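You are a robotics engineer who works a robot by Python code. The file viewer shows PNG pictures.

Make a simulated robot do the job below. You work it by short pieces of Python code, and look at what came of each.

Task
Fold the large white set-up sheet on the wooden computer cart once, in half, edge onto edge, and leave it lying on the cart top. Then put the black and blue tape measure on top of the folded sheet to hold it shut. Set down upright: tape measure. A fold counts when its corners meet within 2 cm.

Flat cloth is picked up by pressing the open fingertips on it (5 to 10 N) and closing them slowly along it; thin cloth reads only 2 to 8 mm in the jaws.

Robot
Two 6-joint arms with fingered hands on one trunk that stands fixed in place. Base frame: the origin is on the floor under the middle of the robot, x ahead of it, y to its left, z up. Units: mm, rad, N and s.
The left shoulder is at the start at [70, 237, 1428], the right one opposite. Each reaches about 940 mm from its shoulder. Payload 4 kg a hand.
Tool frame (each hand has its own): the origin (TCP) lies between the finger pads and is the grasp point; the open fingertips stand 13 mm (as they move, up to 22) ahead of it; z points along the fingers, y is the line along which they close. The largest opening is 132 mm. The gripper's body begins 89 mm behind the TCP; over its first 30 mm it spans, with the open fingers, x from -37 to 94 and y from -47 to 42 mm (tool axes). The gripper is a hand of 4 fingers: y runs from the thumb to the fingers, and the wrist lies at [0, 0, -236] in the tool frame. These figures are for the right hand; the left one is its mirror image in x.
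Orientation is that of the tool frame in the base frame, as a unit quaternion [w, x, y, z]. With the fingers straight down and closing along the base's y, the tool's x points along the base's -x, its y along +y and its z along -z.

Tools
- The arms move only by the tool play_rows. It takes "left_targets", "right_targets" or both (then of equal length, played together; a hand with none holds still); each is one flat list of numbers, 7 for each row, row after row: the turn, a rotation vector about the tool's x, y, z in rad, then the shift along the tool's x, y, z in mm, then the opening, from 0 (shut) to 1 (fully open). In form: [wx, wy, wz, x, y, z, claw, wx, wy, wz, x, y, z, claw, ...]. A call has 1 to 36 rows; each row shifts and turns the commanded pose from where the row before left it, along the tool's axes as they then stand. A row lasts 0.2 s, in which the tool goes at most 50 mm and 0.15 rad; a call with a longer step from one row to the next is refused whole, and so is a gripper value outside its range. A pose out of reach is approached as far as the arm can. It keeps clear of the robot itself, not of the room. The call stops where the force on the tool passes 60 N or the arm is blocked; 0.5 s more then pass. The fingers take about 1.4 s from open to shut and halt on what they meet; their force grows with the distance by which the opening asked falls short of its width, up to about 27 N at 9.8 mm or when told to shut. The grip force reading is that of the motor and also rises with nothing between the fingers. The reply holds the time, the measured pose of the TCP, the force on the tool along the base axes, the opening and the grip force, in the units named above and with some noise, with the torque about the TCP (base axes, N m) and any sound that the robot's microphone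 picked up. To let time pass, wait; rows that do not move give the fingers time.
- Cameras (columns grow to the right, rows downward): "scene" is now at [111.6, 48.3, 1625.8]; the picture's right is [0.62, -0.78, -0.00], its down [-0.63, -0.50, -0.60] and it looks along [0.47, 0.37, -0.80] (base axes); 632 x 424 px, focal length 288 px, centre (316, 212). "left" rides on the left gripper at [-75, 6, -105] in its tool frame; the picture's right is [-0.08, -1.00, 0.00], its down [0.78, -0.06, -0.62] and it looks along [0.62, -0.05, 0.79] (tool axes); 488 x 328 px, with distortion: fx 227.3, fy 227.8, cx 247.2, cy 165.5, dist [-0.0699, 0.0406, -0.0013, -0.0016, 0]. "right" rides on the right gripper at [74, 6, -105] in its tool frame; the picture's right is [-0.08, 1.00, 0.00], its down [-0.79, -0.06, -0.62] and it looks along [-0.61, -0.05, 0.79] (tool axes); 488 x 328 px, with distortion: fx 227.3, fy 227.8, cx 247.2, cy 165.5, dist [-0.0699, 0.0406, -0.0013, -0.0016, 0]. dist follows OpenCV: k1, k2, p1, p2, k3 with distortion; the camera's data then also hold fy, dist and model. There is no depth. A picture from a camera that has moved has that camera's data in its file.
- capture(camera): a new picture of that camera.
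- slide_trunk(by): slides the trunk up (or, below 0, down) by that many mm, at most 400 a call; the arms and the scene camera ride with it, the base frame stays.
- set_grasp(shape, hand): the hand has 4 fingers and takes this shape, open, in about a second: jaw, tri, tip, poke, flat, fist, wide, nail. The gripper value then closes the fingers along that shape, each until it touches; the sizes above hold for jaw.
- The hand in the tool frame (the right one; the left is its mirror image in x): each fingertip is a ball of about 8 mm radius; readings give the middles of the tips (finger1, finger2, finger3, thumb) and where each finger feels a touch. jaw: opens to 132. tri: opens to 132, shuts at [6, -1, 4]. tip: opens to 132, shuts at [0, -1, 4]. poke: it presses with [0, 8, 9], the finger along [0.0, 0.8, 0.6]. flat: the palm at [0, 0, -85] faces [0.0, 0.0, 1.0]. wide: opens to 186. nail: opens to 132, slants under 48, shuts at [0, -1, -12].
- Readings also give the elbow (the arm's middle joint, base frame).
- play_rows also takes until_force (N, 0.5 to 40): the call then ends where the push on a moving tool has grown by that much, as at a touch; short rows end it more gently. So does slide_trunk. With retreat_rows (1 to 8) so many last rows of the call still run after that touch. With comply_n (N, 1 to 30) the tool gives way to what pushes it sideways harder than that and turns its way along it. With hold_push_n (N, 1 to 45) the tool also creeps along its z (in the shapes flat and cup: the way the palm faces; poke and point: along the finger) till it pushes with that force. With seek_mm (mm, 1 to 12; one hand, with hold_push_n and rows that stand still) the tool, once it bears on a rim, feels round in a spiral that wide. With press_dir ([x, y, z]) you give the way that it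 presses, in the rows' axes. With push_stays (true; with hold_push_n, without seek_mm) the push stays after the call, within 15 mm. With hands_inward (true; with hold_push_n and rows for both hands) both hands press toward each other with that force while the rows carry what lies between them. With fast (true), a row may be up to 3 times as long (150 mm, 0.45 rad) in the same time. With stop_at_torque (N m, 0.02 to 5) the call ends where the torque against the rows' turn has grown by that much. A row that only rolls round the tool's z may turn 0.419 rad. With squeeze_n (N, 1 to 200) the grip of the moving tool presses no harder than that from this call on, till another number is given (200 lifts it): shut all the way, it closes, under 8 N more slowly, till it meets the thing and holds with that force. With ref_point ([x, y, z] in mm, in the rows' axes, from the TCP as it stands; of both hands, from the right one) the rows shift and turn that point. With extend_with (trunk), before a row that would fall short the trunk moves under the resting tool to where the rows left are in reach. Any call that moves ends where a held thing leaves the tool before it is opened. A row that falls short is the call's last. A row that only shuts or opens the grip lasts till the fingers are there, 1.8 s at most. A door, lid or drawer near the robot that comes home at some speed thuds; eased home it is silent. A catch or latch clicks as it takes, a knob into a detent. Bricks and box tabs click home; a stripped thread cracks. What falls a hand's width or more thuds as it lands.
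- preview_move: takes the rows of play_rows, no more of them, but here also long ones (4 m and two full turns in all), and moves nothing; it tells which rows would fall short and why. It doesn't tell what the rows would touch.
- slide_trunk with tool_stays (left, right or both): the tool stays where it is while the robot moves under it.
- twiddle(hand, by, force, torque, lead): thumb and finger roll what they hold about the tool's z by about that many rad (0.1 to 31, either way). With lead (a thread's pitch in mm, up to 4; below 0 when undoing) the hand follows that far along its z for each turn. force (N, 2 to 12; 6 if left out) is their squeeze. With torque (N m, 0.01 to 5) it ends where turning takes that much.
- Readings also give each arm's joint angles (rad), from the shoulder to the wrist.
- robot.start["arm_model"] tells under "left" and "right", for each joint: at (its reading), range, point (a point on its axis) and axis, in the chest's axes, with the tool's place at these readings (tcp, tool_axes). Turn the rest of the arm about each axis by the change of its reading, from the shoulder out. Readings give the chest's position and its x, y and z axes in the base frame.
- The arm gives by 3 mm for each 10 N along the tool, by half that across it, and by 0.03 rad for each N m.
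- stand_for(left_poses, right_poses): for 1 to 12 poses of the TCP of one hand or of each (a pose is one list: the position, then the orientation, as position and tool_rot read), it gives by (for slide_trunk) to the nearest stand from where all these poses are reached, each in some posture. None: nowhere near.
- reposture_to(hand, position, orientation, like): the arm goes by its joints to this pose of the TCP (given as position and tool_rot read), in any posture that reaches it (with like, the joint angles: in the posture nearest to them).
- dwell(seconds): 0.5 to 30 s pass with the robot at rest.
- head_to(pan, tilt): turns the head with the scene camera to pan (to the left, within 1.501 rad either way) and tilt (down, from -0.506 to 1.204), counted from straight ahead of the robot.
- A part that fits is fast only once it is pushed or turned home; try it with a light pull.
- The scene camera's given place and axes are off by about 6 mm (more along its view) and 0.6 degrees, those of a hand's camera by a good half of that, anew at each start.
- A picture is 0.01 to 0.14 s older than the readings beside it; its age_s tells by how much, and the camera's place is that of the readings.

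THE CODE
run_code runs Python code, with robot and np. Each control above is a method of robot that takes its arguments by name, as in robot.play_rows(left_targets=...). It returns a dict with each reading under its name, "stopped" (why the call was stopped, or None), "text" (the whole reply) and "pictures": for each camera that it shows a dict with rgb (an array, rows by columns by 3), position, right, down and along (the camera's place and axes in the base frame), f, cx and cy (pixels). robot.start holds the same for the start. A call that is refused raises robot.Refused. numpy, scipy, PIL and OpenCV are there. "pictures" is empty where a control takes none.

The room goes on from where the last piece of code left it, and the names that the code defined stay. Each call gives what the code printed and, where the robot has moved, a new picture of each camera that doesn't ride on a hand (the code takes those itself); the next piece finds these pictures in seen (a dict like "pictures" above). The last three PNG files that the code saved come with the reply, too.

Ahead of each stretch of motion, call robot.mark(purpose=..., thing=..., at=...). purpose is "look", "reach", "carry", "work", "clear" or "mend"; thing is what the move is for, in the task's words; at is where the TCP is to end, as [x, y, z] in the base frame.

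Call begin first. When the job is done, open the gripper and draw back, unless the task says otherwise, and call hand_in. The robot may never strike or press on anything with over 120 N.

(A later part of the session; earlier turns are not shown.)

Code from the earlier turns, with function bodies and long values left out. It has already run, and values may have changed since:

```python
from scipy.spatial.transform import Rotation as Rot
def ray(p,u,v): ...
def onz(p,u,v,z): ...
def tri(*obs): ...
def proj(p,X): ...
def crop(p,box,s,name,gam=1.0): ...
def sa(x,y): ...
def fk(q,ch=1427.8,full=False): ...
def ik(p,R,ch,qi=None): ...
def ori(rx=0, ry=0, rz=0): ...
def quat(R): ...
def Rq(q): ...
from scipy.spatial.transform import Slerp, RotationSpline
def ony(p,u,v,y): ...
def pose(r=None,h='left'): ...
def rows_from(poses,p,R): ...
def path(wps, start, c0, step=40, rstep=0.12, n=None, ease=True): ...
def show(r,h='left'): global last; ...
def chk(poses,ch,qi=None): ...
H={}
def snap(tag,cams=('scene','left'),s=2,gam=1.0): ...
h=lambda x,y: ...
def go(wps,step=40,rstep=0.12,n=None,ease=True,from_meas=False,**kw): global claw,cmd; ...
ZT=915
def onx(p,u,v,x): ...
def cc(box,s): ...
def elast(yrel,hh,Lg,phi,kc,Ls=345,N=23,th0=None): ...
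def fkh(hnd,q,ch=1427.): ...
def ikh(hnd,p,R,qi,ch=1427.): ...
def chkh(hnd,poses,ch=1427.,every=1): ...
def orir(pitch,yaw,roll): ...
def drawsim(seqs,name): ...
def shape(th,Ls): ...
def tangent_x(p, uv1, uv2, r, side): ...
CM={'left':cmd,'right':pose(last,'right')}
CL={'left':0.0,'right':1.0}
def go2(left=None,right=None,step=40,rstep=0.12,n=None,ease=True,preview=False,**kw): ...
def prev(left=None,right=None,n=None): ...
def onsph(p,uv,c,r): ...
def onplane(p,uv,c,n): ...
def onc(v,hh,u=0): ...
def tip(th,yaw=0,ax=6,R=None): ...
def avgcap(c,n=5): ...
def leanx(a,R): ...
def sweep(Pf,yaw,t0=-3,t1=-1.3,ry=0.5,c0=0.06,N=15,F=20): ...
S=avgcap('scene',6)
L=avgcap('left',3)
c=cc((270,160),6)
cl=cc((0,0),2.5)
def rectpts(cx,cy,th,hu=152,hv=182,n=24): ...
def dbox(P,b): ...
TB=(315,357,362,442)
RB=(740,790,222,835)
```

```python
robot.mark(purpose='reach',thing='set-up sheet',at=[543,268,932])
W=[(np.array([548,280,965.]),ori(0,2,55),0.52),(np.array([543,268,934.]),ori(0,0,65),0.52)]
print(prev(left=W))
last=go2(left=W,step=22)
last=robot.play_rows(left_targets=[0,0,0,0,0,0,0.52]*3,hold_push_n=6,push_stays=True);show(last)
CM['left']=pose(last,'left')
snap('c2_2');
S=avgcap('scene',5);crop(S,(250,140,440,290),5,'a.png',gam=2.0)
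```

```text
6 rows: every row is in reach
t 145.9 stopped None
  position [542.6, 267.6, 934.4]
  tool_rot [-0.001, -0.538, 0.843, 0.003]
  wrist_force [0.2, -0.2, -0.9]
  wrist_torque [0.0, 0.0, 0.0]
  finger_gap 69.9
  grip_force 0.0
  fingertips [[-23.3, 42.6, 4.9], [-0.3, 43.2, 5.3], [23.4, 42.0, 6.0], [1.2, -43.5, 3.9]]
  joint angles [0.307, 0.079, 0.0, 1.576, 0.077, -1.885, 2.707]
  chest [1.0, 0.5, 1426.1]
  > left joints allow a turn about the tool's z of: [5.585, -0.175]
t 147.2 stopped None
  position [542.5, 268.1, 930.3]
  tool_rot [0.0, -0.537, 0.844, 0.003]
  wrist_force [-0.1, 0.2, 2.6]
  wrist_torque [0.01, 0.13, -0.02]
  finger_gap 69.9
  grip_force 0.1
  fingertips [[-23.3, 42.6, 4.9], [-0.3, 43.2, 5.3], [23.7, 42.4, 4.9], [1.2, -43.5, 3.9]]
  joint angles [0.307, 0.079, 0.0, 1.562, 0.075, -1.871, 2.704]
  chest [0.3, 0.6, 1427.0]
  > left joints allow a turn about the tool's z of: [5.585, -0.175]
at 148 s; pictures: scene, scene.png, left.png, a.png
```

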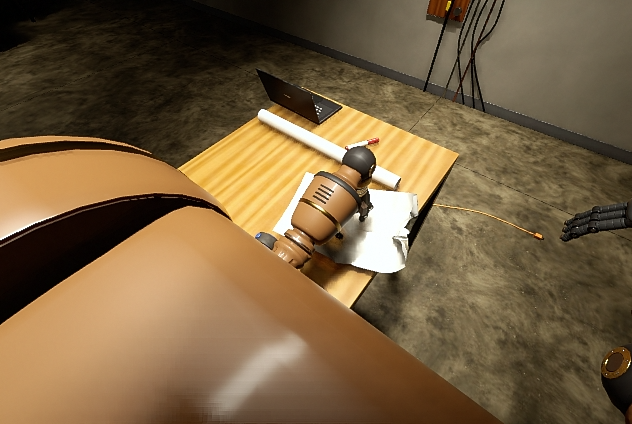

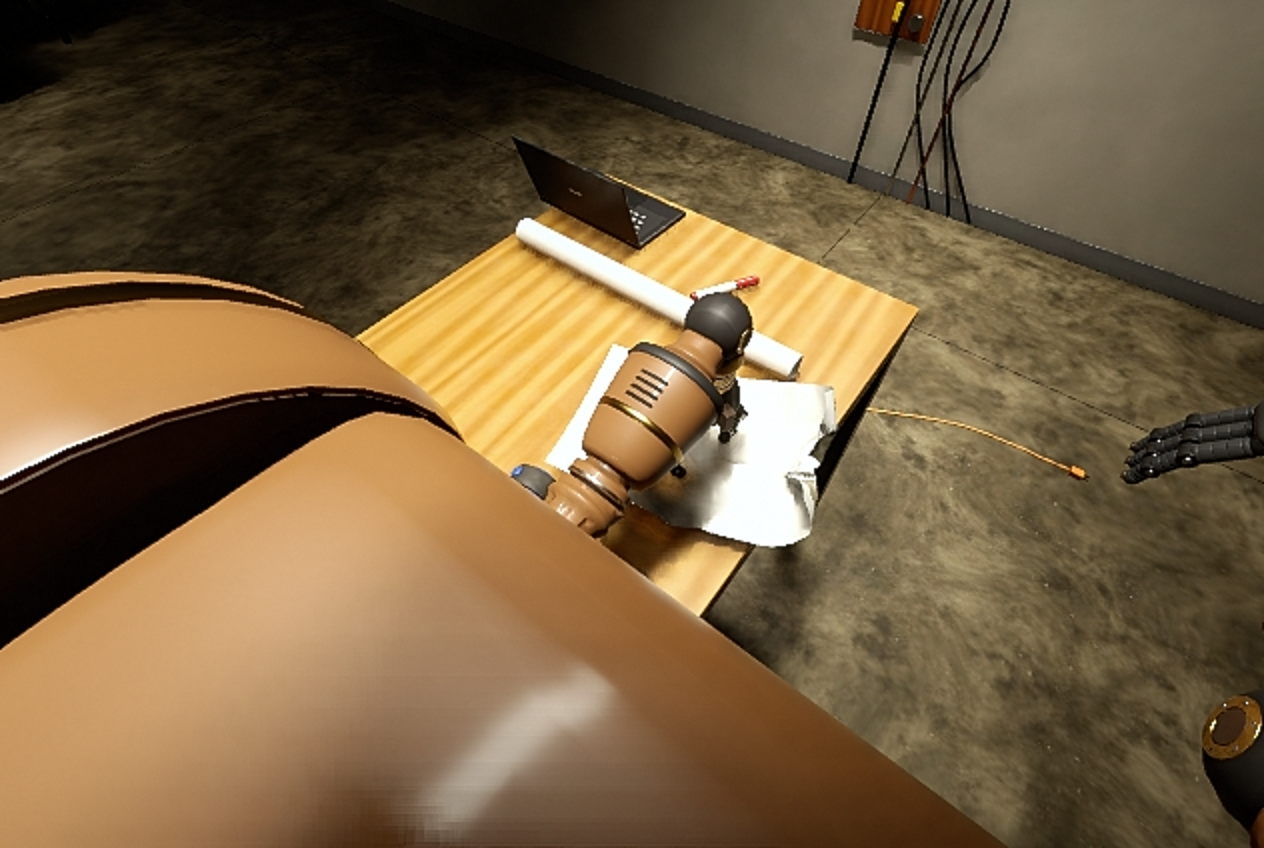

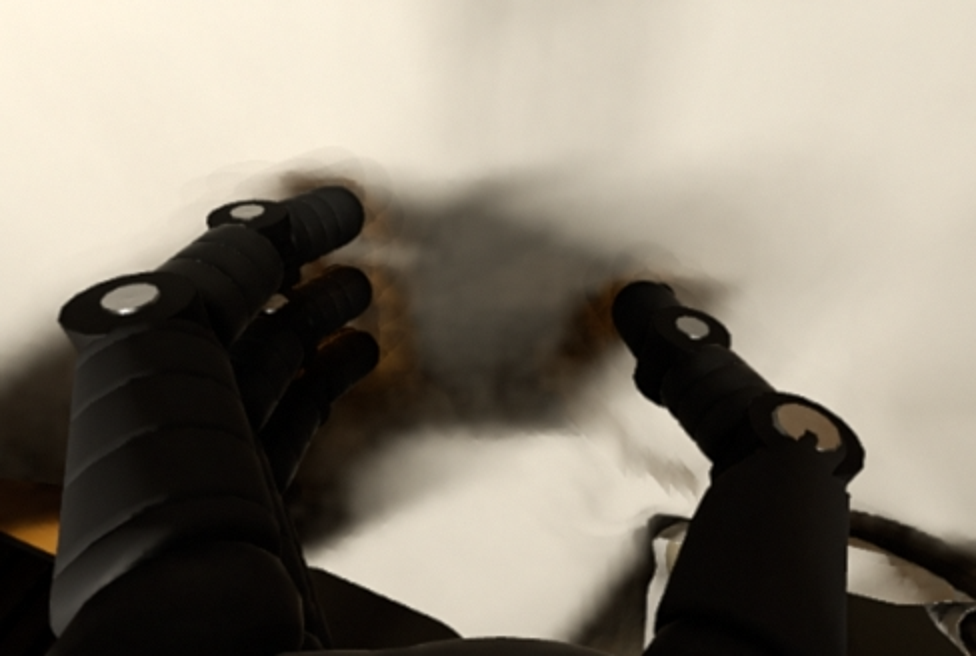

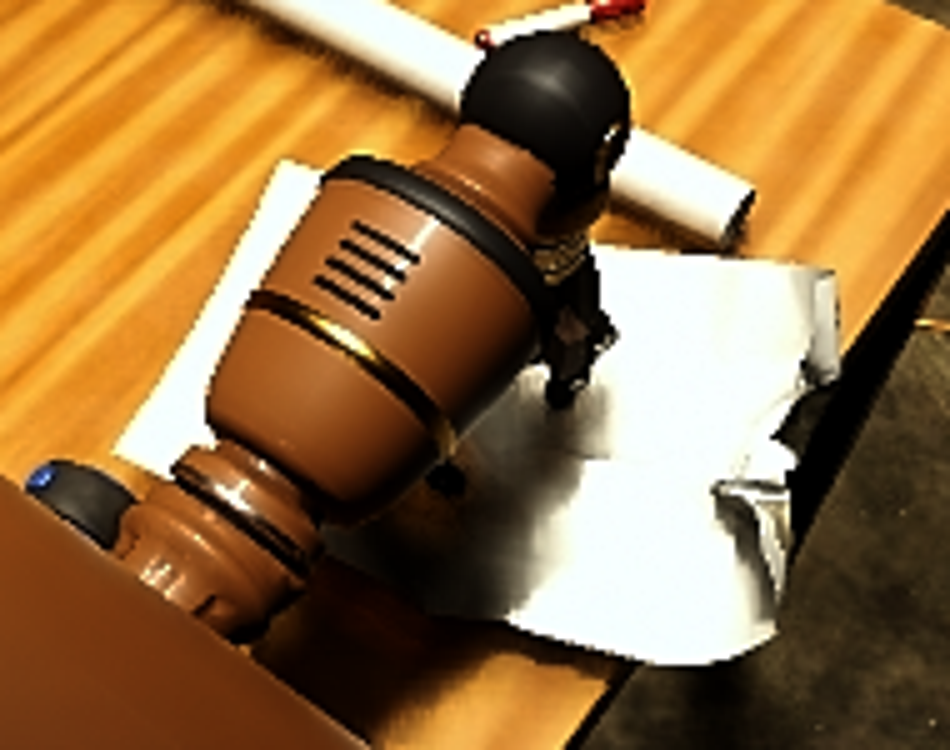

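```python
c=cc((250,140),5)
bias=np.array([5,4,0])
for nm,pt in dict(Bn=(112,455),Bf=(280,160),n3=(690,665),An=(775,630),Af=(835,270),w1=(838,378)).items():
    print(nm,[(onz(S,*c(*pt),z)-bias).round(0) for z in (915,930,950)])
poly=np.array([(onz(S,*c(*pt),z)-bias)[:2] for pt,z in [((112,455),918),((280,160),918),((835,270),935),((838,378),935),((775,630),940),((690,665),925)]])
print(poly, np.linalg.norm(poly[1]-poly[0]), np.degrees(np.arctan2(*(poly[1]-poly[0])[::-1])))
P0=CM['left'][0][:2]
loc=np.vstack([a+(b-a)*t for a,b in zip(poly,np.roll(poly,-1,0)) for t in np.linspace(0,1,20,endpoint=False)])-P0
def foot(p,d):
    a=np.radians(d);return loc@np.array([[np.cos(a),-np.sin(a)],[np.sin(a),np.cos(a)]]).T+p
from scipy.optimize import minimize
th0=np.degrees(np.arctan2(*(poly[1]-poly[0])[::-1]))
ds=np.linspace(0,-180-th0,15)
Bmid=(poly[0]+poly[1])/2-P0
a=np.radians(ds[-1]);Bend=np.array([[np.cos(a),-np.sin(a)],[np.sin(a),np.cos(a)]])@Bmid
Pend=np.array([560,85])-Bend;print('Pend',Pend)
from scipy.interpolate import CubicSpline
def cost(x):
    Q=np.vstack([P0,x.reshape(-1,2),Pend]);cs=CubicSpline(-ds,Q);cst=0
    for d in np.linspace(0,-ds[-1],50)[2:]:
        p=cs(d);F=foot(p,-d)
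        cst+=max(0,25-dbox(F,TB))**2+max(0,14-dbox(F,RB))**2+2*max(0,198-p[1])**2
    return cst+0.3*(np.diff(Q,2,axis=0)**2).sum()+0.02*(np.diff(Q,axis=0)**2).sum()
x0=np.array([[530,250],[510,235],[495,225],[490,220],[495,210],[510,205],[520,200],[515,200],[505,205],[510,215],[530,225],[555,235],[570,250]],float)
s=minimize(cost,x0.ravel(),method='L-BFGS-B',options=dict(maxiter=150,eps=0.05))
Q=np.vstack([P0,s.x.reshape(-1,2),Pend]);csT=CubicSpline(-ds,Q)
for d,p in zip(ds,Q): F=foot(p,d);print(round(d),p.round(0),round(dbox(F,TB)),round(dbox(F,RB)),F[:,1].min().round(0))
```

```text
Bn [array([393., 437., 915.]), array([387., 429., 930.]), array([379., 418., 950.])]
Bf [array([643., 515., 915.]), array([632., 505., 930.]), array([617., 492., 950.])]
n3 [array([487., 102., 915.]), array([479., 100., 930.]), array([468.,  99., 950.])]
An [array([534.,  76., 915.]), array([525.,  75., 930.]), array([513.,  74., 950.])]
Af [array([790., 167., 915.]), array([775., 165., 930.]), array([756., 161., 950.])]
w1 [array([711., 126., 915.]), array([698., 124., 930.]), array([681., 122., 950.])]
[[391.89 435.25]
 [640.85 512.96]
 [770.31 163.95]
 [693.65 123.89]
 [518.56  74.68]
 [481.6  100.87]] 260.8067617208923 17.334997395820277
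Pend [596.43 289.44]
0 [542. 268.] 35 -4 75.0
-14 [520. 255.] 58 39 73.0
-28 [499. 242.] 63 39 43.0
-42 [481. 231.] 68 22 0.0
-56 [467. 220.] 75 14 -27.0
-70 [461. 212.] 81 25 -38.0
-85 [463. 205.] 82 58 -32.0
-99 [471. 200.] 71 65 -9.0
-113 [486. 198.] 43 42 13.0
-127 [508. 198.] 31 9 -28.0
-141 [537. 204.] 59 32 -48.0
-155 [567. 216.] 68 35 -47.0
-169 [591. 234.] 48 27 -25.0
-183 [602. 259.] 23 26 21.0
-197 [596. 289.] 54 36 85.0
at 148 s; pictures: none, as the robot has not moved
```

```python
def turnposes(d0,d1,n,z,yaw0=65,c=0.52):
    v=np.ones(n);v[0]=v[-1]=0.4;v[1]=v[-2]=0.8
    dd=d0+(d1-d0)*np.cumsum(v)/v.sum()
    return [(np.r_[csT(-d),z],ori(0,0,yaw0+d),c) for d in dd]
PP=turnposes(0,-99,15,CM['left'][0][2])
rows=rows_from(PP,*CM['left'])
print(robot.preview_move(left_targets=rows)['text'])
robot.mark(purpose='work',thing='set-up sheet',at=[596,289,930])
last=robot.play_rows(left_targets=rows,hold_push_n=5,push_stays=True);show(last)
CM['left']=pose(last,'left')
snap('c2_3');
S=avgcap('scene',5);H['c2_3s']=S;crop(S,(270,160,460,340),5,'a.png',gam=2.0)
```

```text
every row is in reach
left fingertips at the last pose, as now bent (base frame): [[515.0, 223.0, 921.0], [496.0, 235.0, 921.0], [476.0, 247.0, 921.0], [447.0, 163.0, 922.0]]
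t 151.8 stopped None
  position [471.3, 200.7, 928.7]
  tool_rot [0.002, 0.288, 0.957, 0.002]
  wrist_force [-1.1, -0.5, 4.7]
  wrist_torque [0.2, -0.01, 0.06]
  finger_gap 68.6
  grip_force 0.1
  fingertips [[-22.9, 42.2, 3.9], [0.5, 40.7, 5.2], [22.4, 40.6, 5.2], [0.6, -45.2, 4.0]]
  joint angles [0.106, -0.12, 0.0, 1.819, -0.131, -1.92, 0.951]
  chest [0.2, 0.7, 1426.9]
  > left_touch: [-, -, [24.5, 43.0, 15.5], -]
  > left joints allow a turn about the tool's z of: [3.84, -1.92]
at 153 s; pictures: scene, scene.png, left.png, a.png
```

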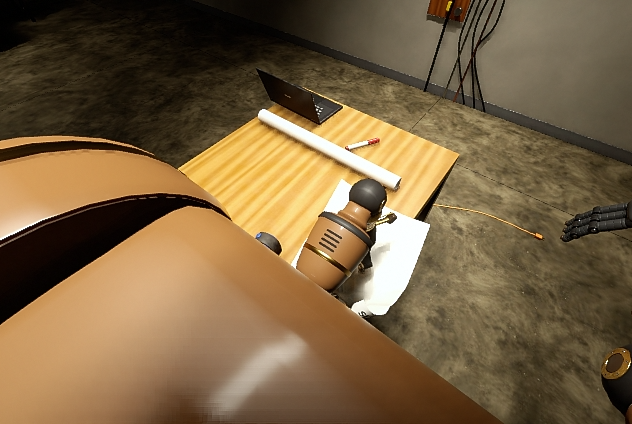

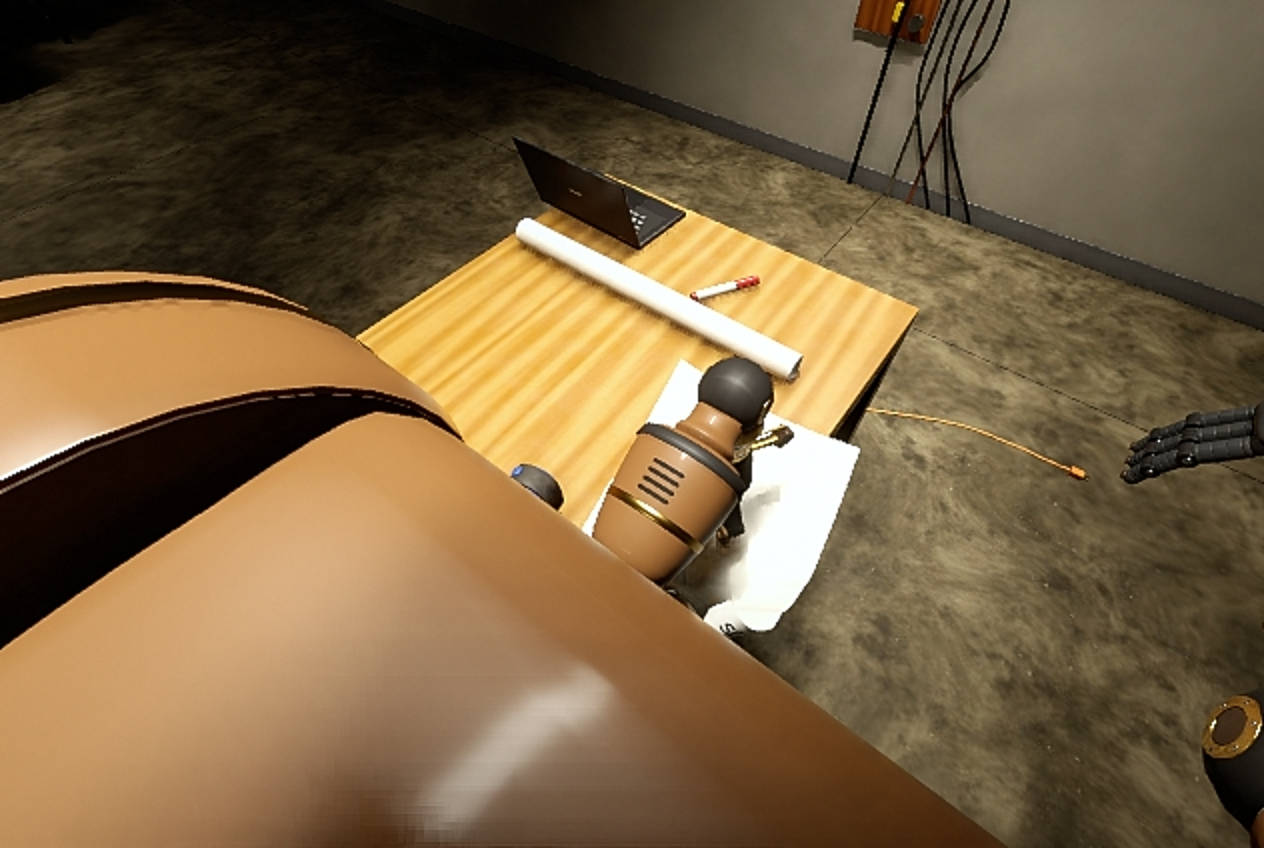

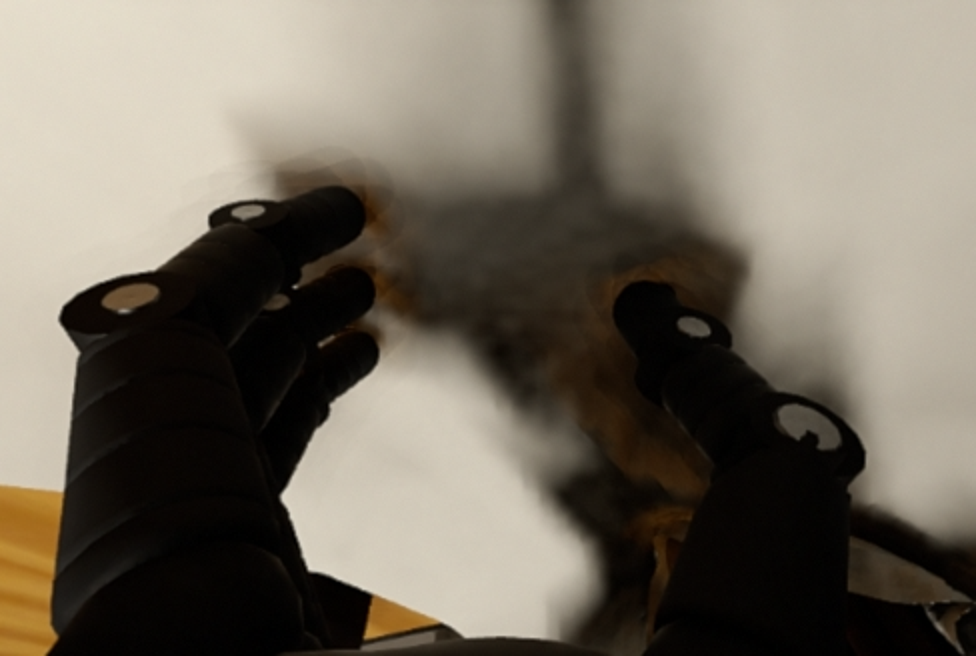

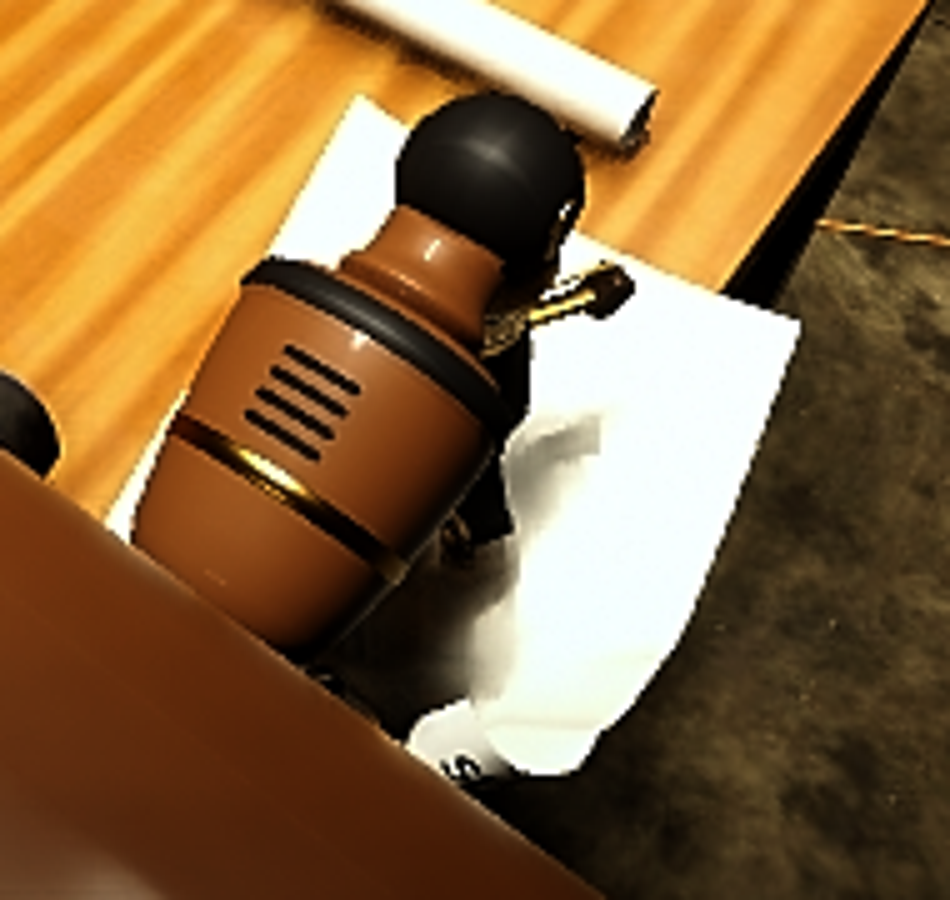

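```python
S2=H['c2_2_scene'];S3=H['c2_3s']
c2=cc((250,140),5);c3=cc((270,160),5)
def rotpic(p,P_from,P_to,d):
    Rz=Rot.from_euler('z',d,degrees=True).as_matrix();q=dict(p)
    q['position']=Rz@(np.array(p['position'])-bias-np.r_[P_from,0])+np.r_[P_to,0]
    for k in ('right','down','along'): q[k]=Rz@np.array(p[k])
    return q
A2=rotpic(S2,P0,CM['left'][0][:2],-98.5);A3=rotpic(S3,P0,P0,0)
b1=tri((A2,*c2(112,455)),(A3,*c3(358,95)));b2=tri((A2,*c2(280,160)),(A3,*c3(800,325)));af=tri((A2,*c2(835,270)),(A3,*c3(572,772)))
print(b1,b2,af,np.linalg.norm(b1[0]-b2[0]))
```

```text
(array([624.62, 360.38, 993.63]), [np.float64(2.0004088141163576), np.float64(2.0004088141163265)]) (array([690.01,  80.78, 931.86]), [np.float64(1.936951590444034), np.float64(1.9369515904438772)]) (array([ 340.87,   55.52, 1007.03]), [np.float64(8.3806297778063), np.float64(8.380629777806291)]) 293.71333295275605
at 153 s; pictures: none, as the robot has not moved
```

```python
PP=turnposes(-98.6,ds[-1],16,CM['left'][0][2])
# end a little further left so that the clean edge overhangs about 45 mm
rows=rows_from(PP,*CM['left'])
print(robot.preview_move(left_targets=rows)['text'])
Bm=(b1[0]+b2[0])/2-CM['left'][0]
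print('B mid at end',Rot.from_euler('z',ds[-1]+98.6,degrees=True).apply(Bm)+PP[-1][0],[Rot.from_euler('z',ds[-1]+98.6,degrees=True).apply(b[0]-CM['left'][0])+PP[-1][0] for b in (b1,b2)])
```

```text
every row is in reach
left fingertips at the last pose, as now bent (base frame): [[613.0, 242.0, 922.0], [629.0, 259.0, 922.0], [644.0, 276.0, 922.0], [566.0, 317.0, 923.0]]
B mid at end [587.84 102.56 962.75] [array([730.98, 113.64, 993.63]), array([444.69,  91.48, 931.86])]
at 153 s; pictures: scene
```

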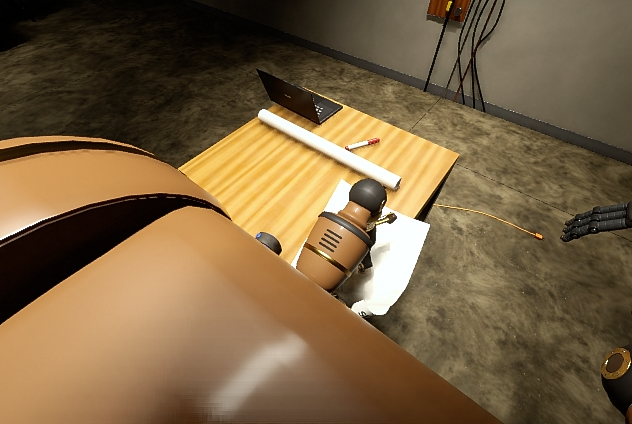

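```python
Pm=CM['left'][0][:2].copy()
def back(X): return Rot.from_euler('z',98.6,degrees=True).apply(np.r_[X[:2]-Pm,0])[:2]+P0
poly2=poly.copy();poly2[0]=back(b1[0]+[5,5,0]);poly2[1]=back(b2[0])
poly2=np.vstack([poly2,[[408,228]]]);print(poly2.round(0))
loc=np.vstack([a+(b-a)*t for a,b in zip(poly2,np.roll(poly2,-1,0)) for t in np.linspace(0,1,20,endpoint=False)])-P0
ds2=np.linspace(-98.6,-198,8);Pend=np.array([568,276.])
def cost(x):
    Q=np.vstack([Pm,x.reshape(-1,2),Pend]);cs=CubicSpline(-ds2,Q);cst=0
    for d in np.linspace(-ds2[0],-ds2[-1],30)[1:]:
        p=cs(d);F=foot(p,-d)
        cst+=max(0,28-dbox(F,TB))**2+max(0,18-dbox(F,RB))**2+2*max(0,196-p[1])**2
    return cst+0.3*(np.diff(Q,2,axis=0)**2).sum()+0.02*(np.diff(Q,axis=0)**2).sum()
s=minimize(cost,csT(-ds2[1:-1]).ravel(),method='L-BFGS-B',options=dict(maxiter=150,eps=0.05))
Q=np.vstack([Pm,s.x.reshape(-1,2),Pend]);csT=CubicSpline(-ds2,Q);okk=True
for d in np.linspace(-98.6,-198,15):
    p=csT(-d);F=foot(p,d);print(round(d),p.round(0),round(dbox(F,TB)),round(dbox(F,RB)));okk&=dbox(F,TB)>15 and dbox(F,RB)>8
if okk:
    PP=turnposes(-98.6,-198,16,CM['left'][0][2]);rows=rows_from(PP,*CM['left'])
    print(robot.preview_move(left_targets=rows)['text'])
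    robot.mark(purpose='work',thing='set-up sheet',at=[568,276,930])
    last=robot.play_rows(left_targets=rows,hold_push_n=5,push_stays=True);show(last)
    CM['left']=pose(last,'left')
    snap('c2_4');
    S=avgcap('scene',5);H['c2_4s']=S;crop(S,(270,140,460,320),5,'a.png',gam=2.0)
```

```text
[[356. 400.]
 [628. 502.]
 [770. 164.]
 [694. 124.]
 [519.  75.]
 [482. 101.]
 [408. 228.]]
-99 [471. 201.] 55 78
-106 [475. 199.] 50 77
-113 [480. 198.] 42 67
-120 [485. 196.] 32 48
-127 [490. 195.] 28 32
-134 [497. 195.] 23 19
-141 [506. 195.] 38 14
-148 [519. 195.] 52 26
-155 [533. 196.] 61 32
-162 [547. 198.] 61 33
-170 [559. 202.] 53 29
-177 [572. 211.] 42 22
-184 [580. 225.] 18 15
-191 [581. 246.] 20 16
-198 [568. 276.] 27 32
every row is in reach
left fingertips at the last pose, as now bent (base frame): [[584.0, 229.0, 922.0], [600.0, 245.0, 922.0], [615.0, 262.0, 922.0], [537.0, 304.0, 923.0]]
t 156.3 stopped None
  position [570.0, 274.3, 929.4]
  tool_rot [0.005, 0.919, 0.395, 0.002]
  wrist_force [1.2, -1.2, 5.8]
  wrist_torque [0.08, -0.07, -0.02]
  finger_gap 68.9
  grip_force 0.0
  fingertips [[-22.9, 42.2, 3.9], [0.0, 42.1, 4.3], [22.7, 44.8, 5.1], [-0.2, -43.4, 3.1]]
  joint angles [0.377, 0.091, 0.0, 1.457, 0.096, -1.827, -0.768]
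  chest [0.1, 0.5, 1426.9]
  > left_touch: [-, -, -, [1.1, -49.0, 13.8]]
  > left joints allow a turn about the tool's z of: [2.094, -3.665]
at 160 s; pictures: scene, scene.png, left.png, a.png
```

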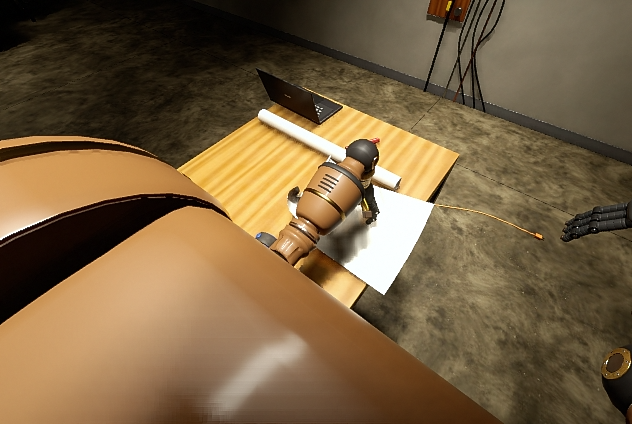

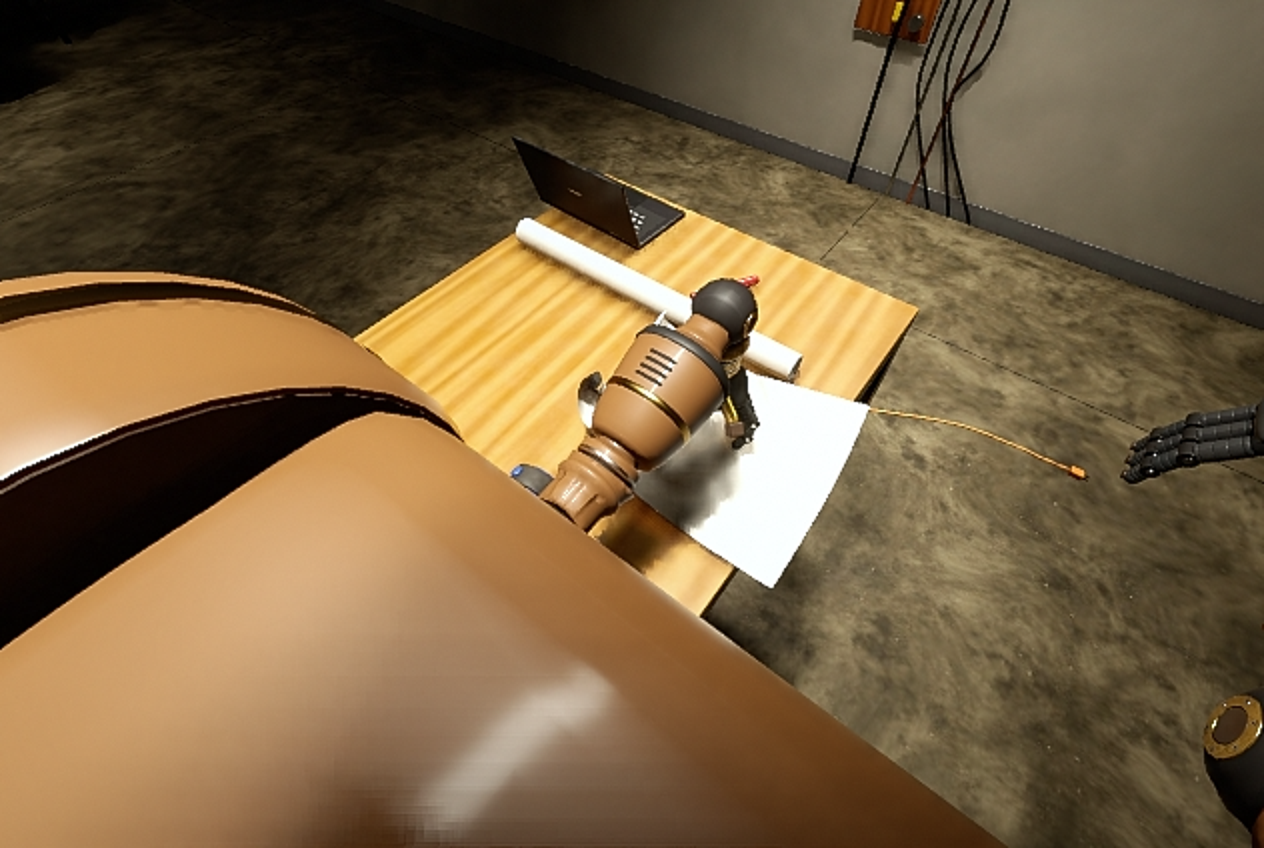

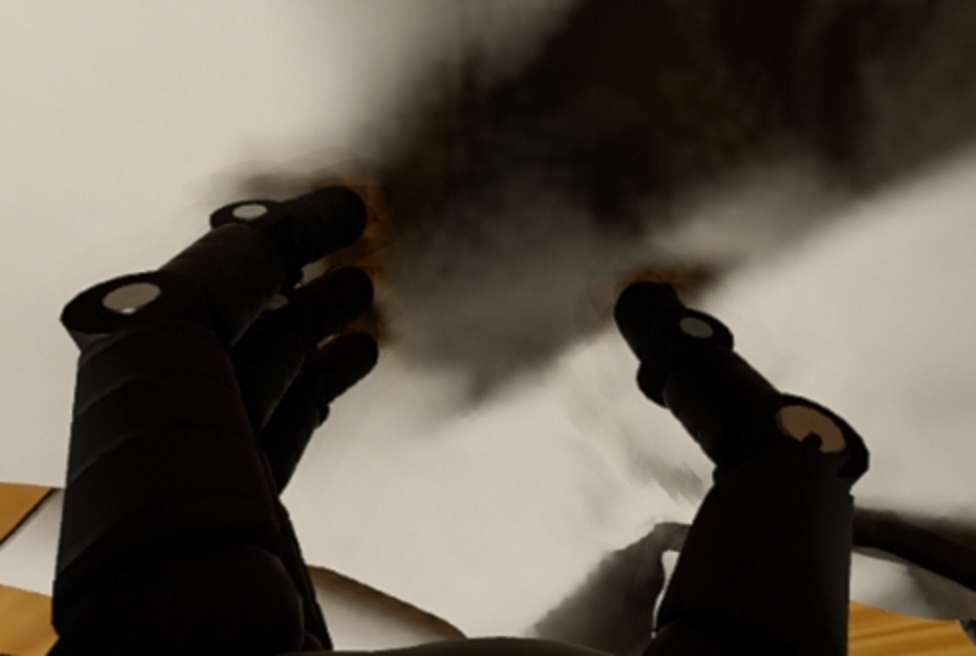

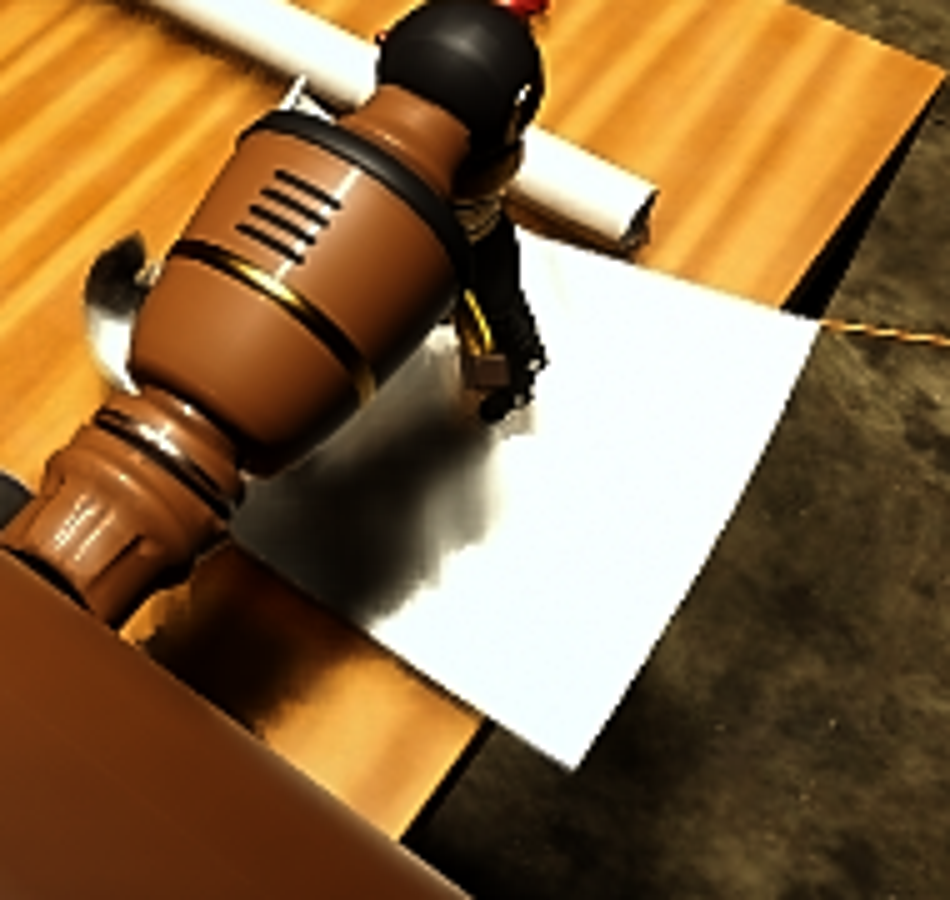

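```python
S4=H['c2_4s'];c4=cc((270,140),5)
for nm,pt in dict(Bnear=(575,770),Bfar=(820,325),e1=(485,718),e2=(785,312)).items():
    print(nm,[(onz(S4,*c4(*pt),z)-bias).round(0) for z in (915,930,960,990)])
for roll in (-90,90):
    for x in (540,600):
        Rg=orir(12,0,roll)
        W=[(np.array([660,-120,1040.]),Slerp([0,1],Rot.from_matrix([CM['right'][1],Rg]))(0.5).as_matrix(),0.8),(np.array([x,20,965.]),Rg,0.5),(np.array([x,108,945.]),Rg,0.5),(np.array([x,108,920.]),Rg,0.5)]
        print(roll,x,prev(right=W))
        chkh('right',path(W,CM['right'],1.0,48,0.14,None,False),every=6)
```

```text
Bnear [array([432.,  79., 915.]), array([425.,  78., 930.]), array([411.,  77., 960.]), array([397.,  75., 990.])]
Bfar [array([781., 105., 915.]), array([767., 104., 930.]), array([738., 102., 960.]), array([710.,  99., 990.])]
e1 [array([427., 130., 915.]), array([420., 128., 930.]), array([407., 125., 960.]), array([393., 121., 990.])]
e2 [array([777., 127., 915.]), array([763., 126., 930.]), array([735., 122., 960.]), array([706., 119., 990.])]
-90 540 13 rows: right hand would fall short: row 12, 13 (row 12: the arm would meet the robot's body; short by 10.0 mm and 0.0 rad; another posture of the arm reaches the last pose; with extend_with the robot looks for a place from which the rows are in reach)
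[ 696. -216. 1098.] [ 0.9   0.02  0.    1.07  0.15 -1.97 -1.53] 0.0 elb [ 369. -243. 1229.] wr [ 696. -246. 1333.]
[ 619.  -77. 1013.] [ 0.53  0.05  0.    1.2   0.97 -1.68 -1.46] 0.0 elb [ 277. -256. 1134.] wr [ 619. -264. 1158.]
[540. 108. 920.] [ 0.39 -0.19  0.    0.82  1.23 -1.38 -1.89] 0.0 elb [ 233. -170. 1114.] wr [ 540. -123.  969.]
-90 600 13 rows: right hand would fall short: row 13 (row 13: the arm is stretched; short by 10.0 mm and 0.0 rad; the last pose is in reach with the trunk moved by -100.0 mm; with extend_with the robot looks for a place from which the rows are in reach)
[ 692. -216. 1098.] [ 0.89  0.02  0.    1.09  0.15 -1.98 -1.52] 0.0 elb [ 367. -243. 1225.] wr [ 693. -246. 1333.]
[ 637.  -77. 1013.] [ 0.59  0.05  0.    1.1   0.96 -1.66 -1.49] 0.0 elb [ 294. -255. 1147.] wr [ 637. -264. 1158.]
[600. 108. 920.] [ 0.77 -0.16  0.    0.18  1.36 -1.27 -2.15] 4.9 elb [ 338. -179. 1195.] wr [ 594. -123.  974.]
90 540 25 rows: right hand would fall short: row 13, 14, 15, 16, 17, 18, 19, 20, 21, 22, 23, 24, 25 (row 13: joint 6 at its end (1 is at the shoulder); short by 14.0 mm and 0.14 rad; another posture of the arm reaches the last pose; with extend_with the robot looks for a place from which the rows are in reach)
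[ 697. -227. 1106.] [ 0.85 -0.02  0.    1.2  -0.01 -1.96 -1.67] 0.0 elb [ 359. -231. 1214.] wr [ 677. -228. 1341.]
[ 681. -167. 1068.] [ 0.43 -0.05  0.    1.67  0.16 -1.55 -2.3 ] 0.0 elb [ 248. -217. 1116.] wr [ 558. -217. 1263.]
[ 646. -103. 1029.] [ 0.19 -0.    0.    1.74  0.64 -1.18 -3.  ] 29.3 elb [ 168. -235. 1081.] wr [ 499. -235. 1171.]
[565. -43. 992.] [ 0.08  0.02  0.    1.93  0.85 -1.41 -3.  ] 193.8 elb [ 129. -245. 1073.] wr [ 451. -243. 1191.]
[540. 108. 920.] [ 0.22 -0.32  0.    1.58  0.64 -1.53 -3.  ] 324.9 elb [ 173. -125. 1101.] wr [ 513. -117. 1150.]
90 600 25 rows: right hand would fall short: row 13, 14, 15, 16, 17, 18, 19, 20, 21, 22, 23, 24, 25 (row 13: joint 6 at its end (1 is at the shoulder); short by 13.0 mm and 0.14 rad; the last pose is in reach with the trunk moved by -100.0 mm; with extend_with the robot looks for a place from which the rows are in reach)
[ 695. -227. 1106.] [ 0.84 -0.02  0.    1.21 -0.01 -1.96 -1.67] 0.0 elb [ 358. -231. 1212.] wr [ 675. -228. 1341.]
[ 677. -167. 1068.] [ 0.42 -0.06  0.    1.69  0.16 -1.55 -2.3 ] 0.0 elb [ 245. -217. 1114.] wr [ 554. -217. 1263.]
[ 651. -103. 1029.] [ 0.2  -0.01  0.    1.72  0.63 -1.18 -3.  ] 29.7 elb [ 172. -235. 1083.] wr [ 504. -235. 1171.]
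[611. -43. 992.] [ 0.17 -0.02  0.    1.81  0.78 -1.37 -3.  ] 197.4 elb [ 161. -228. 1080.] wr [ 487. -229. 1187.]
[600. 108. 920.] [ 0.37 -0.4   0.    1.29  0.34 -1.25 -3.  ] 320.7 elb [ 217.  -97. 1131.] wr [ 557.  -49. 1140.]
at 163 s; pictures: scene
```

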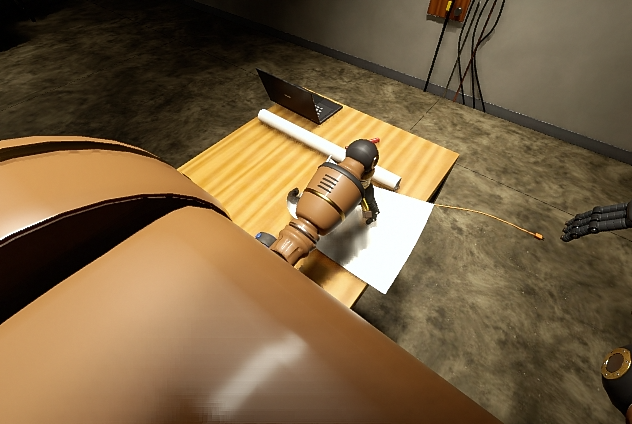

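```python
def rtest(x,y,z,pi,ya):
    Rg=orir(pi,ya,-90)
    W=[(np.array([650,-110,1030.]),Slerp([0,1],Rot.from_matrix([CM['right'][1],Rg]))(0.55).as_matrix(),0.8),(np.array([x,20,z+25.]),Rg,0.5),(np.array([x,y,z]),Rg,0.5)]
    t=prev(right=W);return 'ok' if 'every row' in t else t[t.find('(row'):][:70]
for x in (560,575,590):
    for pi,ya in ((5,0),(10,0),(5,-8),(10,4)):
        print(x,pi,ya,rtest(x,110,921.,pi,ya),'|',rtest(x,118,945.,pi,ya))
```

```text
560 5 0 ok | ok
560 10 0 ok | ok
560 5 -8 ok | (row 13: the arm would meet the robot's body; short by 23.0 mm and 0.0
560 10 4 ok | ok
575 5 0 (row 13: the arm is stretched; short by 19.0 mm and 0.0 rad; the last  | ok
575 10 0 ok | ok
575 5 -8 ok | ok
575 10 4 (row 12: the arm is stretched; short by 15.0 mm and 0.0 rad; the last  | ok
590 5 0 (row 12: the arm is stretched; short by 8.0 mm and 0.0 rad; the last p | (row 13: the arm is stretched; short by 6.0 mm and 0.0 rad; the last p
590 10 0 (row 12: the arm is stretched; short by 10.0 mm and 0.0 rad; the last  | ok
590 5 -8 ok | ok
590 10 4 (row 12: the arm is stretched; short by 51.0 mm and 0.0 rad; the last  | (row 13: the arm is stretched; short by 5.0 mm and 0.0 rad; the last p
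at 163 s; pictures: scene
```

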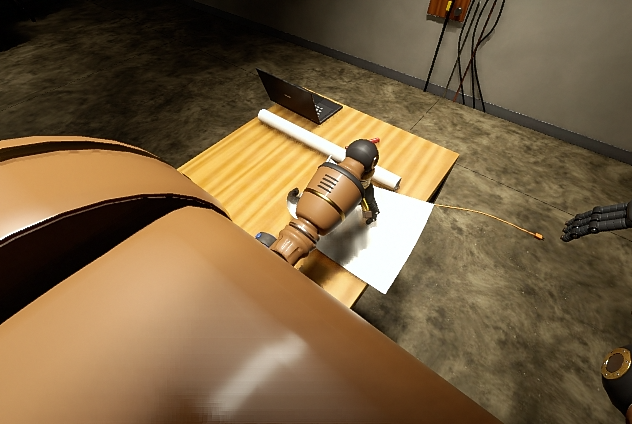

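```python
Rg=orir(10,0,-90)
W=[(np.array([640,-105,1025.]),Slerp([0,1],Rot.from_matrix([CM['right'][1],Rg]))(0.6).as_matrix(),0.75),(np.array([563,40,955.]),Rg,0.5)]
print(prev(right=W))
robot.mark(purpose='reach',thing='set-up sheet',at=[562,108,940])
last=go2(right=W,step=36,rstep=0.12)
show(last,'left')
snap('c2_5',('scene','right'));
R5=avgcap('right',3);crop(R5,(0,0,488,328),2,'right.png',gam=0.8)
```

```text
10 rows: every row is in reach
t 166.1 stopped None
  position [565.1, 39.7, 954.8]
  tool_rot [0.001, 0.001, 0.765, 0.643]
  wrist_force [0.5, -0.3, -0.3]
  wrist_torque [0.01, 0.03, 0.04]
  finger_gap 68.7
  grip_force 4.8
  fingertips [[23.5, 40.4, 5.1], [-0.1, 40.8, 4.4], [-22.9, 41.6, 5.1], [1.1, -45.3, 4.5]]
  joint angles [0.41, -0.073, 0.0, 0.909, 1.346, -1.478, -1.81]
  chest [0.0, 0.8, 1426.9]
  > right joints allow a turn about the tool's z of: [4.712, -1.047]
t 166.1 stopped None
  position [569.6, 275.4, 929.1]
  tool_rot [0.005, 0.918, 0.396, 0.002]
  wrist_force [0.1, 1.0, 4.7]
  wrist_torque [-0.02, -0.11, 0.01]
  finger_gap 68.4
  grip_force 0.0
  fingertips [[-22.9, 42.2, 3.9], [0.0, 43.2, 4.7], [22.8, 41.7, 4.8], [-0.3, -44.0, 2.8]]
  joint angles [0.377, 0.093, 0.0, 1.456, 0.098, -1.827, -0.768]
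  chest [0.0, 0.8, 1426.9]
  > right joints allow a turn about the tool's z of: [4.712, -1.047]
at 166 s; pictures: scene, scene.png, right.png
```

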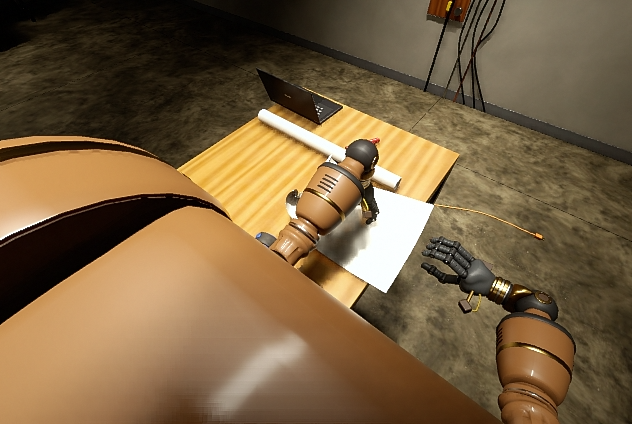

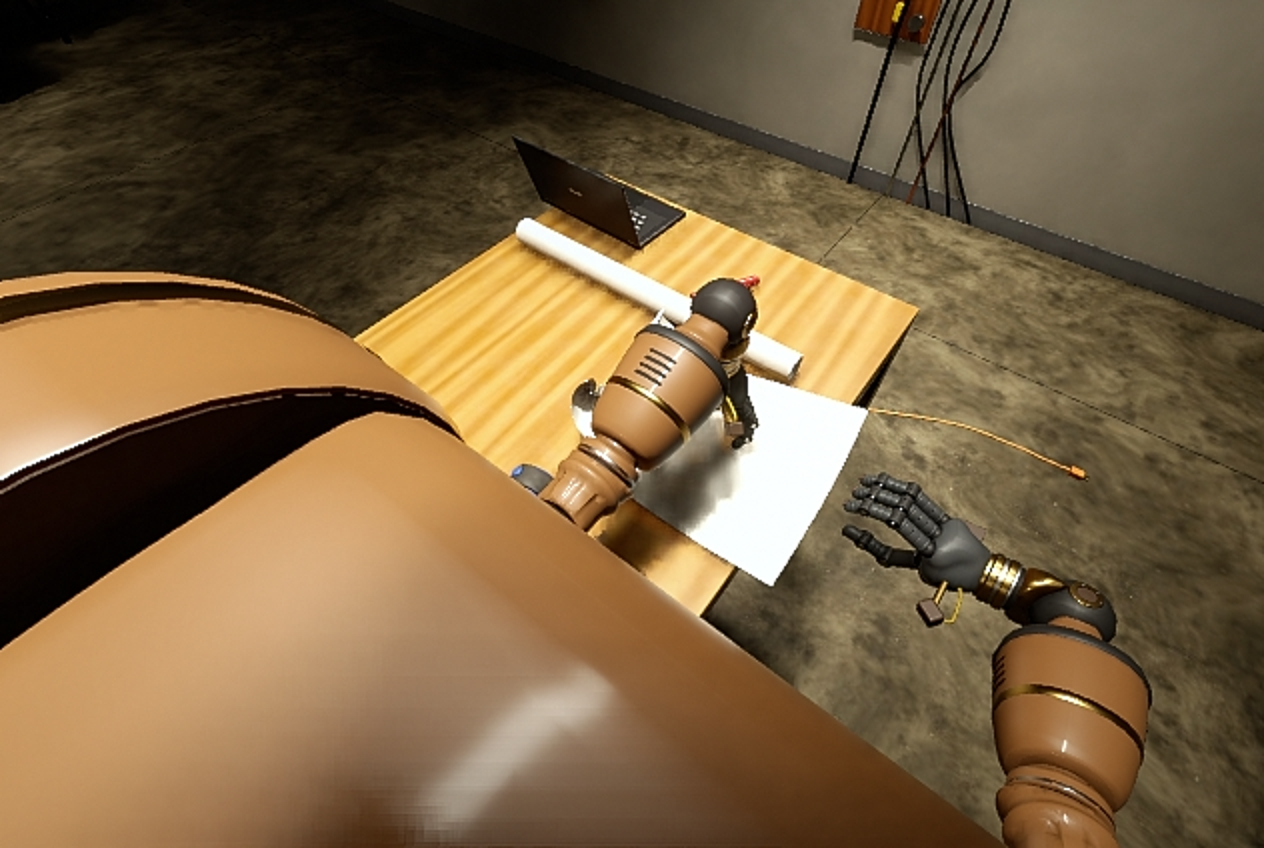

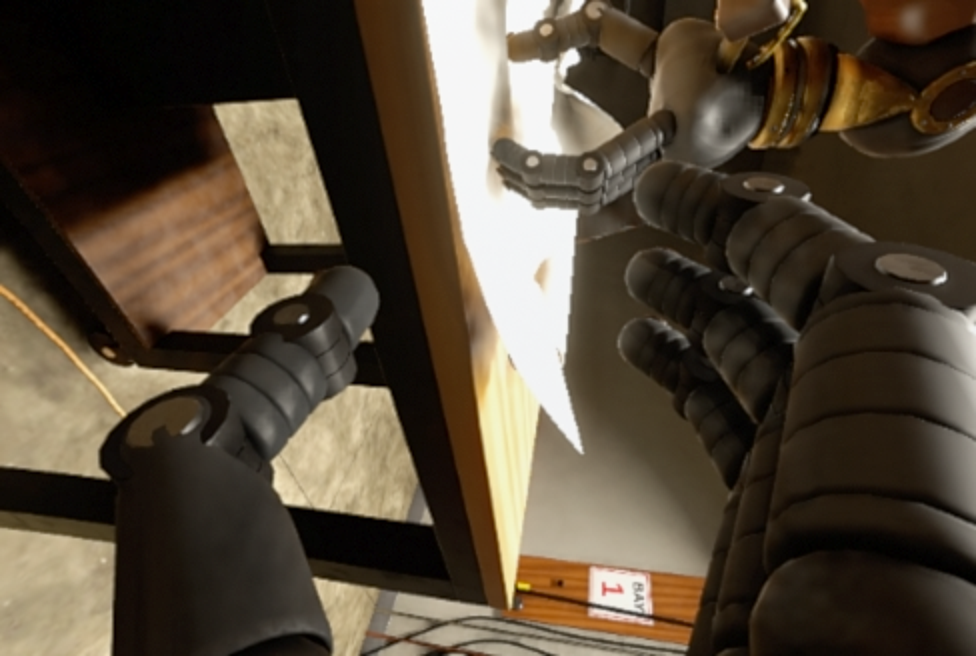

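```python
S5=H['c2_5_scene']
print('far corner',tri((S5,*h(868,408)),(R5,*h(583,453))))
for pt in [(423,0),(440,120),(465,240),(505,340)]:
    print(pt,[ony(R5,*h(*pt),y).round(0) for y in (80,90,100)])
for pt in [(772,585),(800,540),(825,495),(845,455)]:
    print(pt,[(onz(S5,*h(*pt),z)-bias).round(0) for z in (920,940,960)])
print('table edge',[onz(R5,*h(*pt),ZT).round(0) for pt in [(490,450),(514,608)]], [ony(R5,*h(*pt),132).round(0) for pt in [(490,450),(514,608),(355,0),(420,300)]])
```

```text
far corner (array([718.8 , 105.77, 986.26]), [np.float64(2.6059267053547956), np.float64(2.6059267053546806)])
(423, 0) [array([493.,  80., 934.]), array([493.,  90., 931.]), array([493., 100., 928.])]
(440, 120) [array([523.,  80., 934.]), array([525.,  90., 931.]), array([528., 100., 928.])]
(465, 240) [array([564.,  80., 937.]), array([569.,  90., 934.]), array([574., 100., 931.])]
(505, 340) [array([609.,  80., 949.]), array([618.,  90., 947.]), array([626., 100., 945.])]
(772, 585) [array([434.,  78., 920.]), array([425.,  77., 940.]), array([415.,  76., 960.])]
(800, 540) [array([512.,  80., 920.]), array([500.,  79., 940.]), array([489.,  78., 960.])]
(825, 495) [array([595.,  86., 920.]), array([581.,  85., 940.]), array([567.,  84., 960.])]
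(845, 455) [array([675.,  94., 920.]), array([659.,  93., 940.]), array([643.,  92., 960.])]
table edge [array([782., 151., 915.]), array([1137.,  163.,  915.])] [array([756., 132., 921.]), array([1049.,  132.,  924.]), array([492., 132., 892.]), array([627., 132., 892.])]
at 166 s; pictures: none, as the robot has not moved
```

```python
W=[(np.array([563,75,942.]),Rg,0.35),(np.array([562,103,934.]),Rg,0.22)]
print(prev(right=W))
last=go2(right=W,step=22)
last=robot.play_rows(right_targets=[0,0,0,0,0,0,0.0],squeeze_n=7);CL['right']=0.0;show(last,'right')
last=robot.play_rows(right_targets=[0,0,0,0,0,0,0.0]*3);show(last,'right')
snap('c2_6',('scene','right'));
```

```text
2 rows: every row is in reach
t 167.9 stopped None
  position [565.0, 102.3, 935.3]
  tool_rot [0.001, 0.001, 0.766, 0.643]
  wrist_force [0.4, -0.1, 0.1]
  wrist_torque [-0.04, -0.02, -0.01]
  finger_gap 31.1
  grip_force 3.4
  fingertips [[23.0, 23.5, 5.0], [-0.3, 24.1, 4.4], [-23.3, 23.7, 5.0], [-0.6, -24.9, 3.8]]
  joint angles [0.473, -0.169, 0.0, 0.721, 1.295, -1.379, -1.913]
  chest [0.3, 0.7, 1426.9]
  > right joints allow a turn about the tool's z of: [4.887, -1.047]
t 169.7 stopped None
  position [564.9, 102.8, 935.4]
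  tool_rot [0.001, 0.001, 0.766, 0.643]
  wrist_force [0.1, -0.5, -0.3]
  wrist_torque [0.01, -0.01, 0.0]
  finger_gap 0.1
  grip_force 5.4
  fingertips [[23.4, 2.1, 4.7], [0.3, 5.6, 8.1], [-23.1, 0.0, 4.8], [0.2, -10.6, 5.0]]
  joint angles [0.476, -0.169, 0.0, 0.716, 1.293, -1.379, -1.915]
  chest [-0.1, 0.6, 1426.9]
  > right joints allow a turn about the tool's z of: [4.887, -1.047]
t 171.1 stopped None
  position [563.0, 102.6, 935.0]
  tool_rot [0.001, 0.002, 0.766, 0.643]
  wrist_force [-0.2, 1.0, -0.5]
  wrist_torque [0.01, -0.03, -0.05]
  finger_gap 0.1
  grip_force 7.3
  fingertips [[23.0, -1.5, 3.7], [0.4, 6.9, 7.4], [-22.5, -0.8, 4.3], [0.3, -9.0, 4.9]]
  joint angles [0.469, -0.169, 0.0, 0.726, 1.293, -1.379, -1.911]
  chest [-2.1, 0.1, 1426.7]
  > right joints allow a turn about the tool's z of: [4.887, -1.047]
at 173 s; pictures: scene, scene.png, right.png
```

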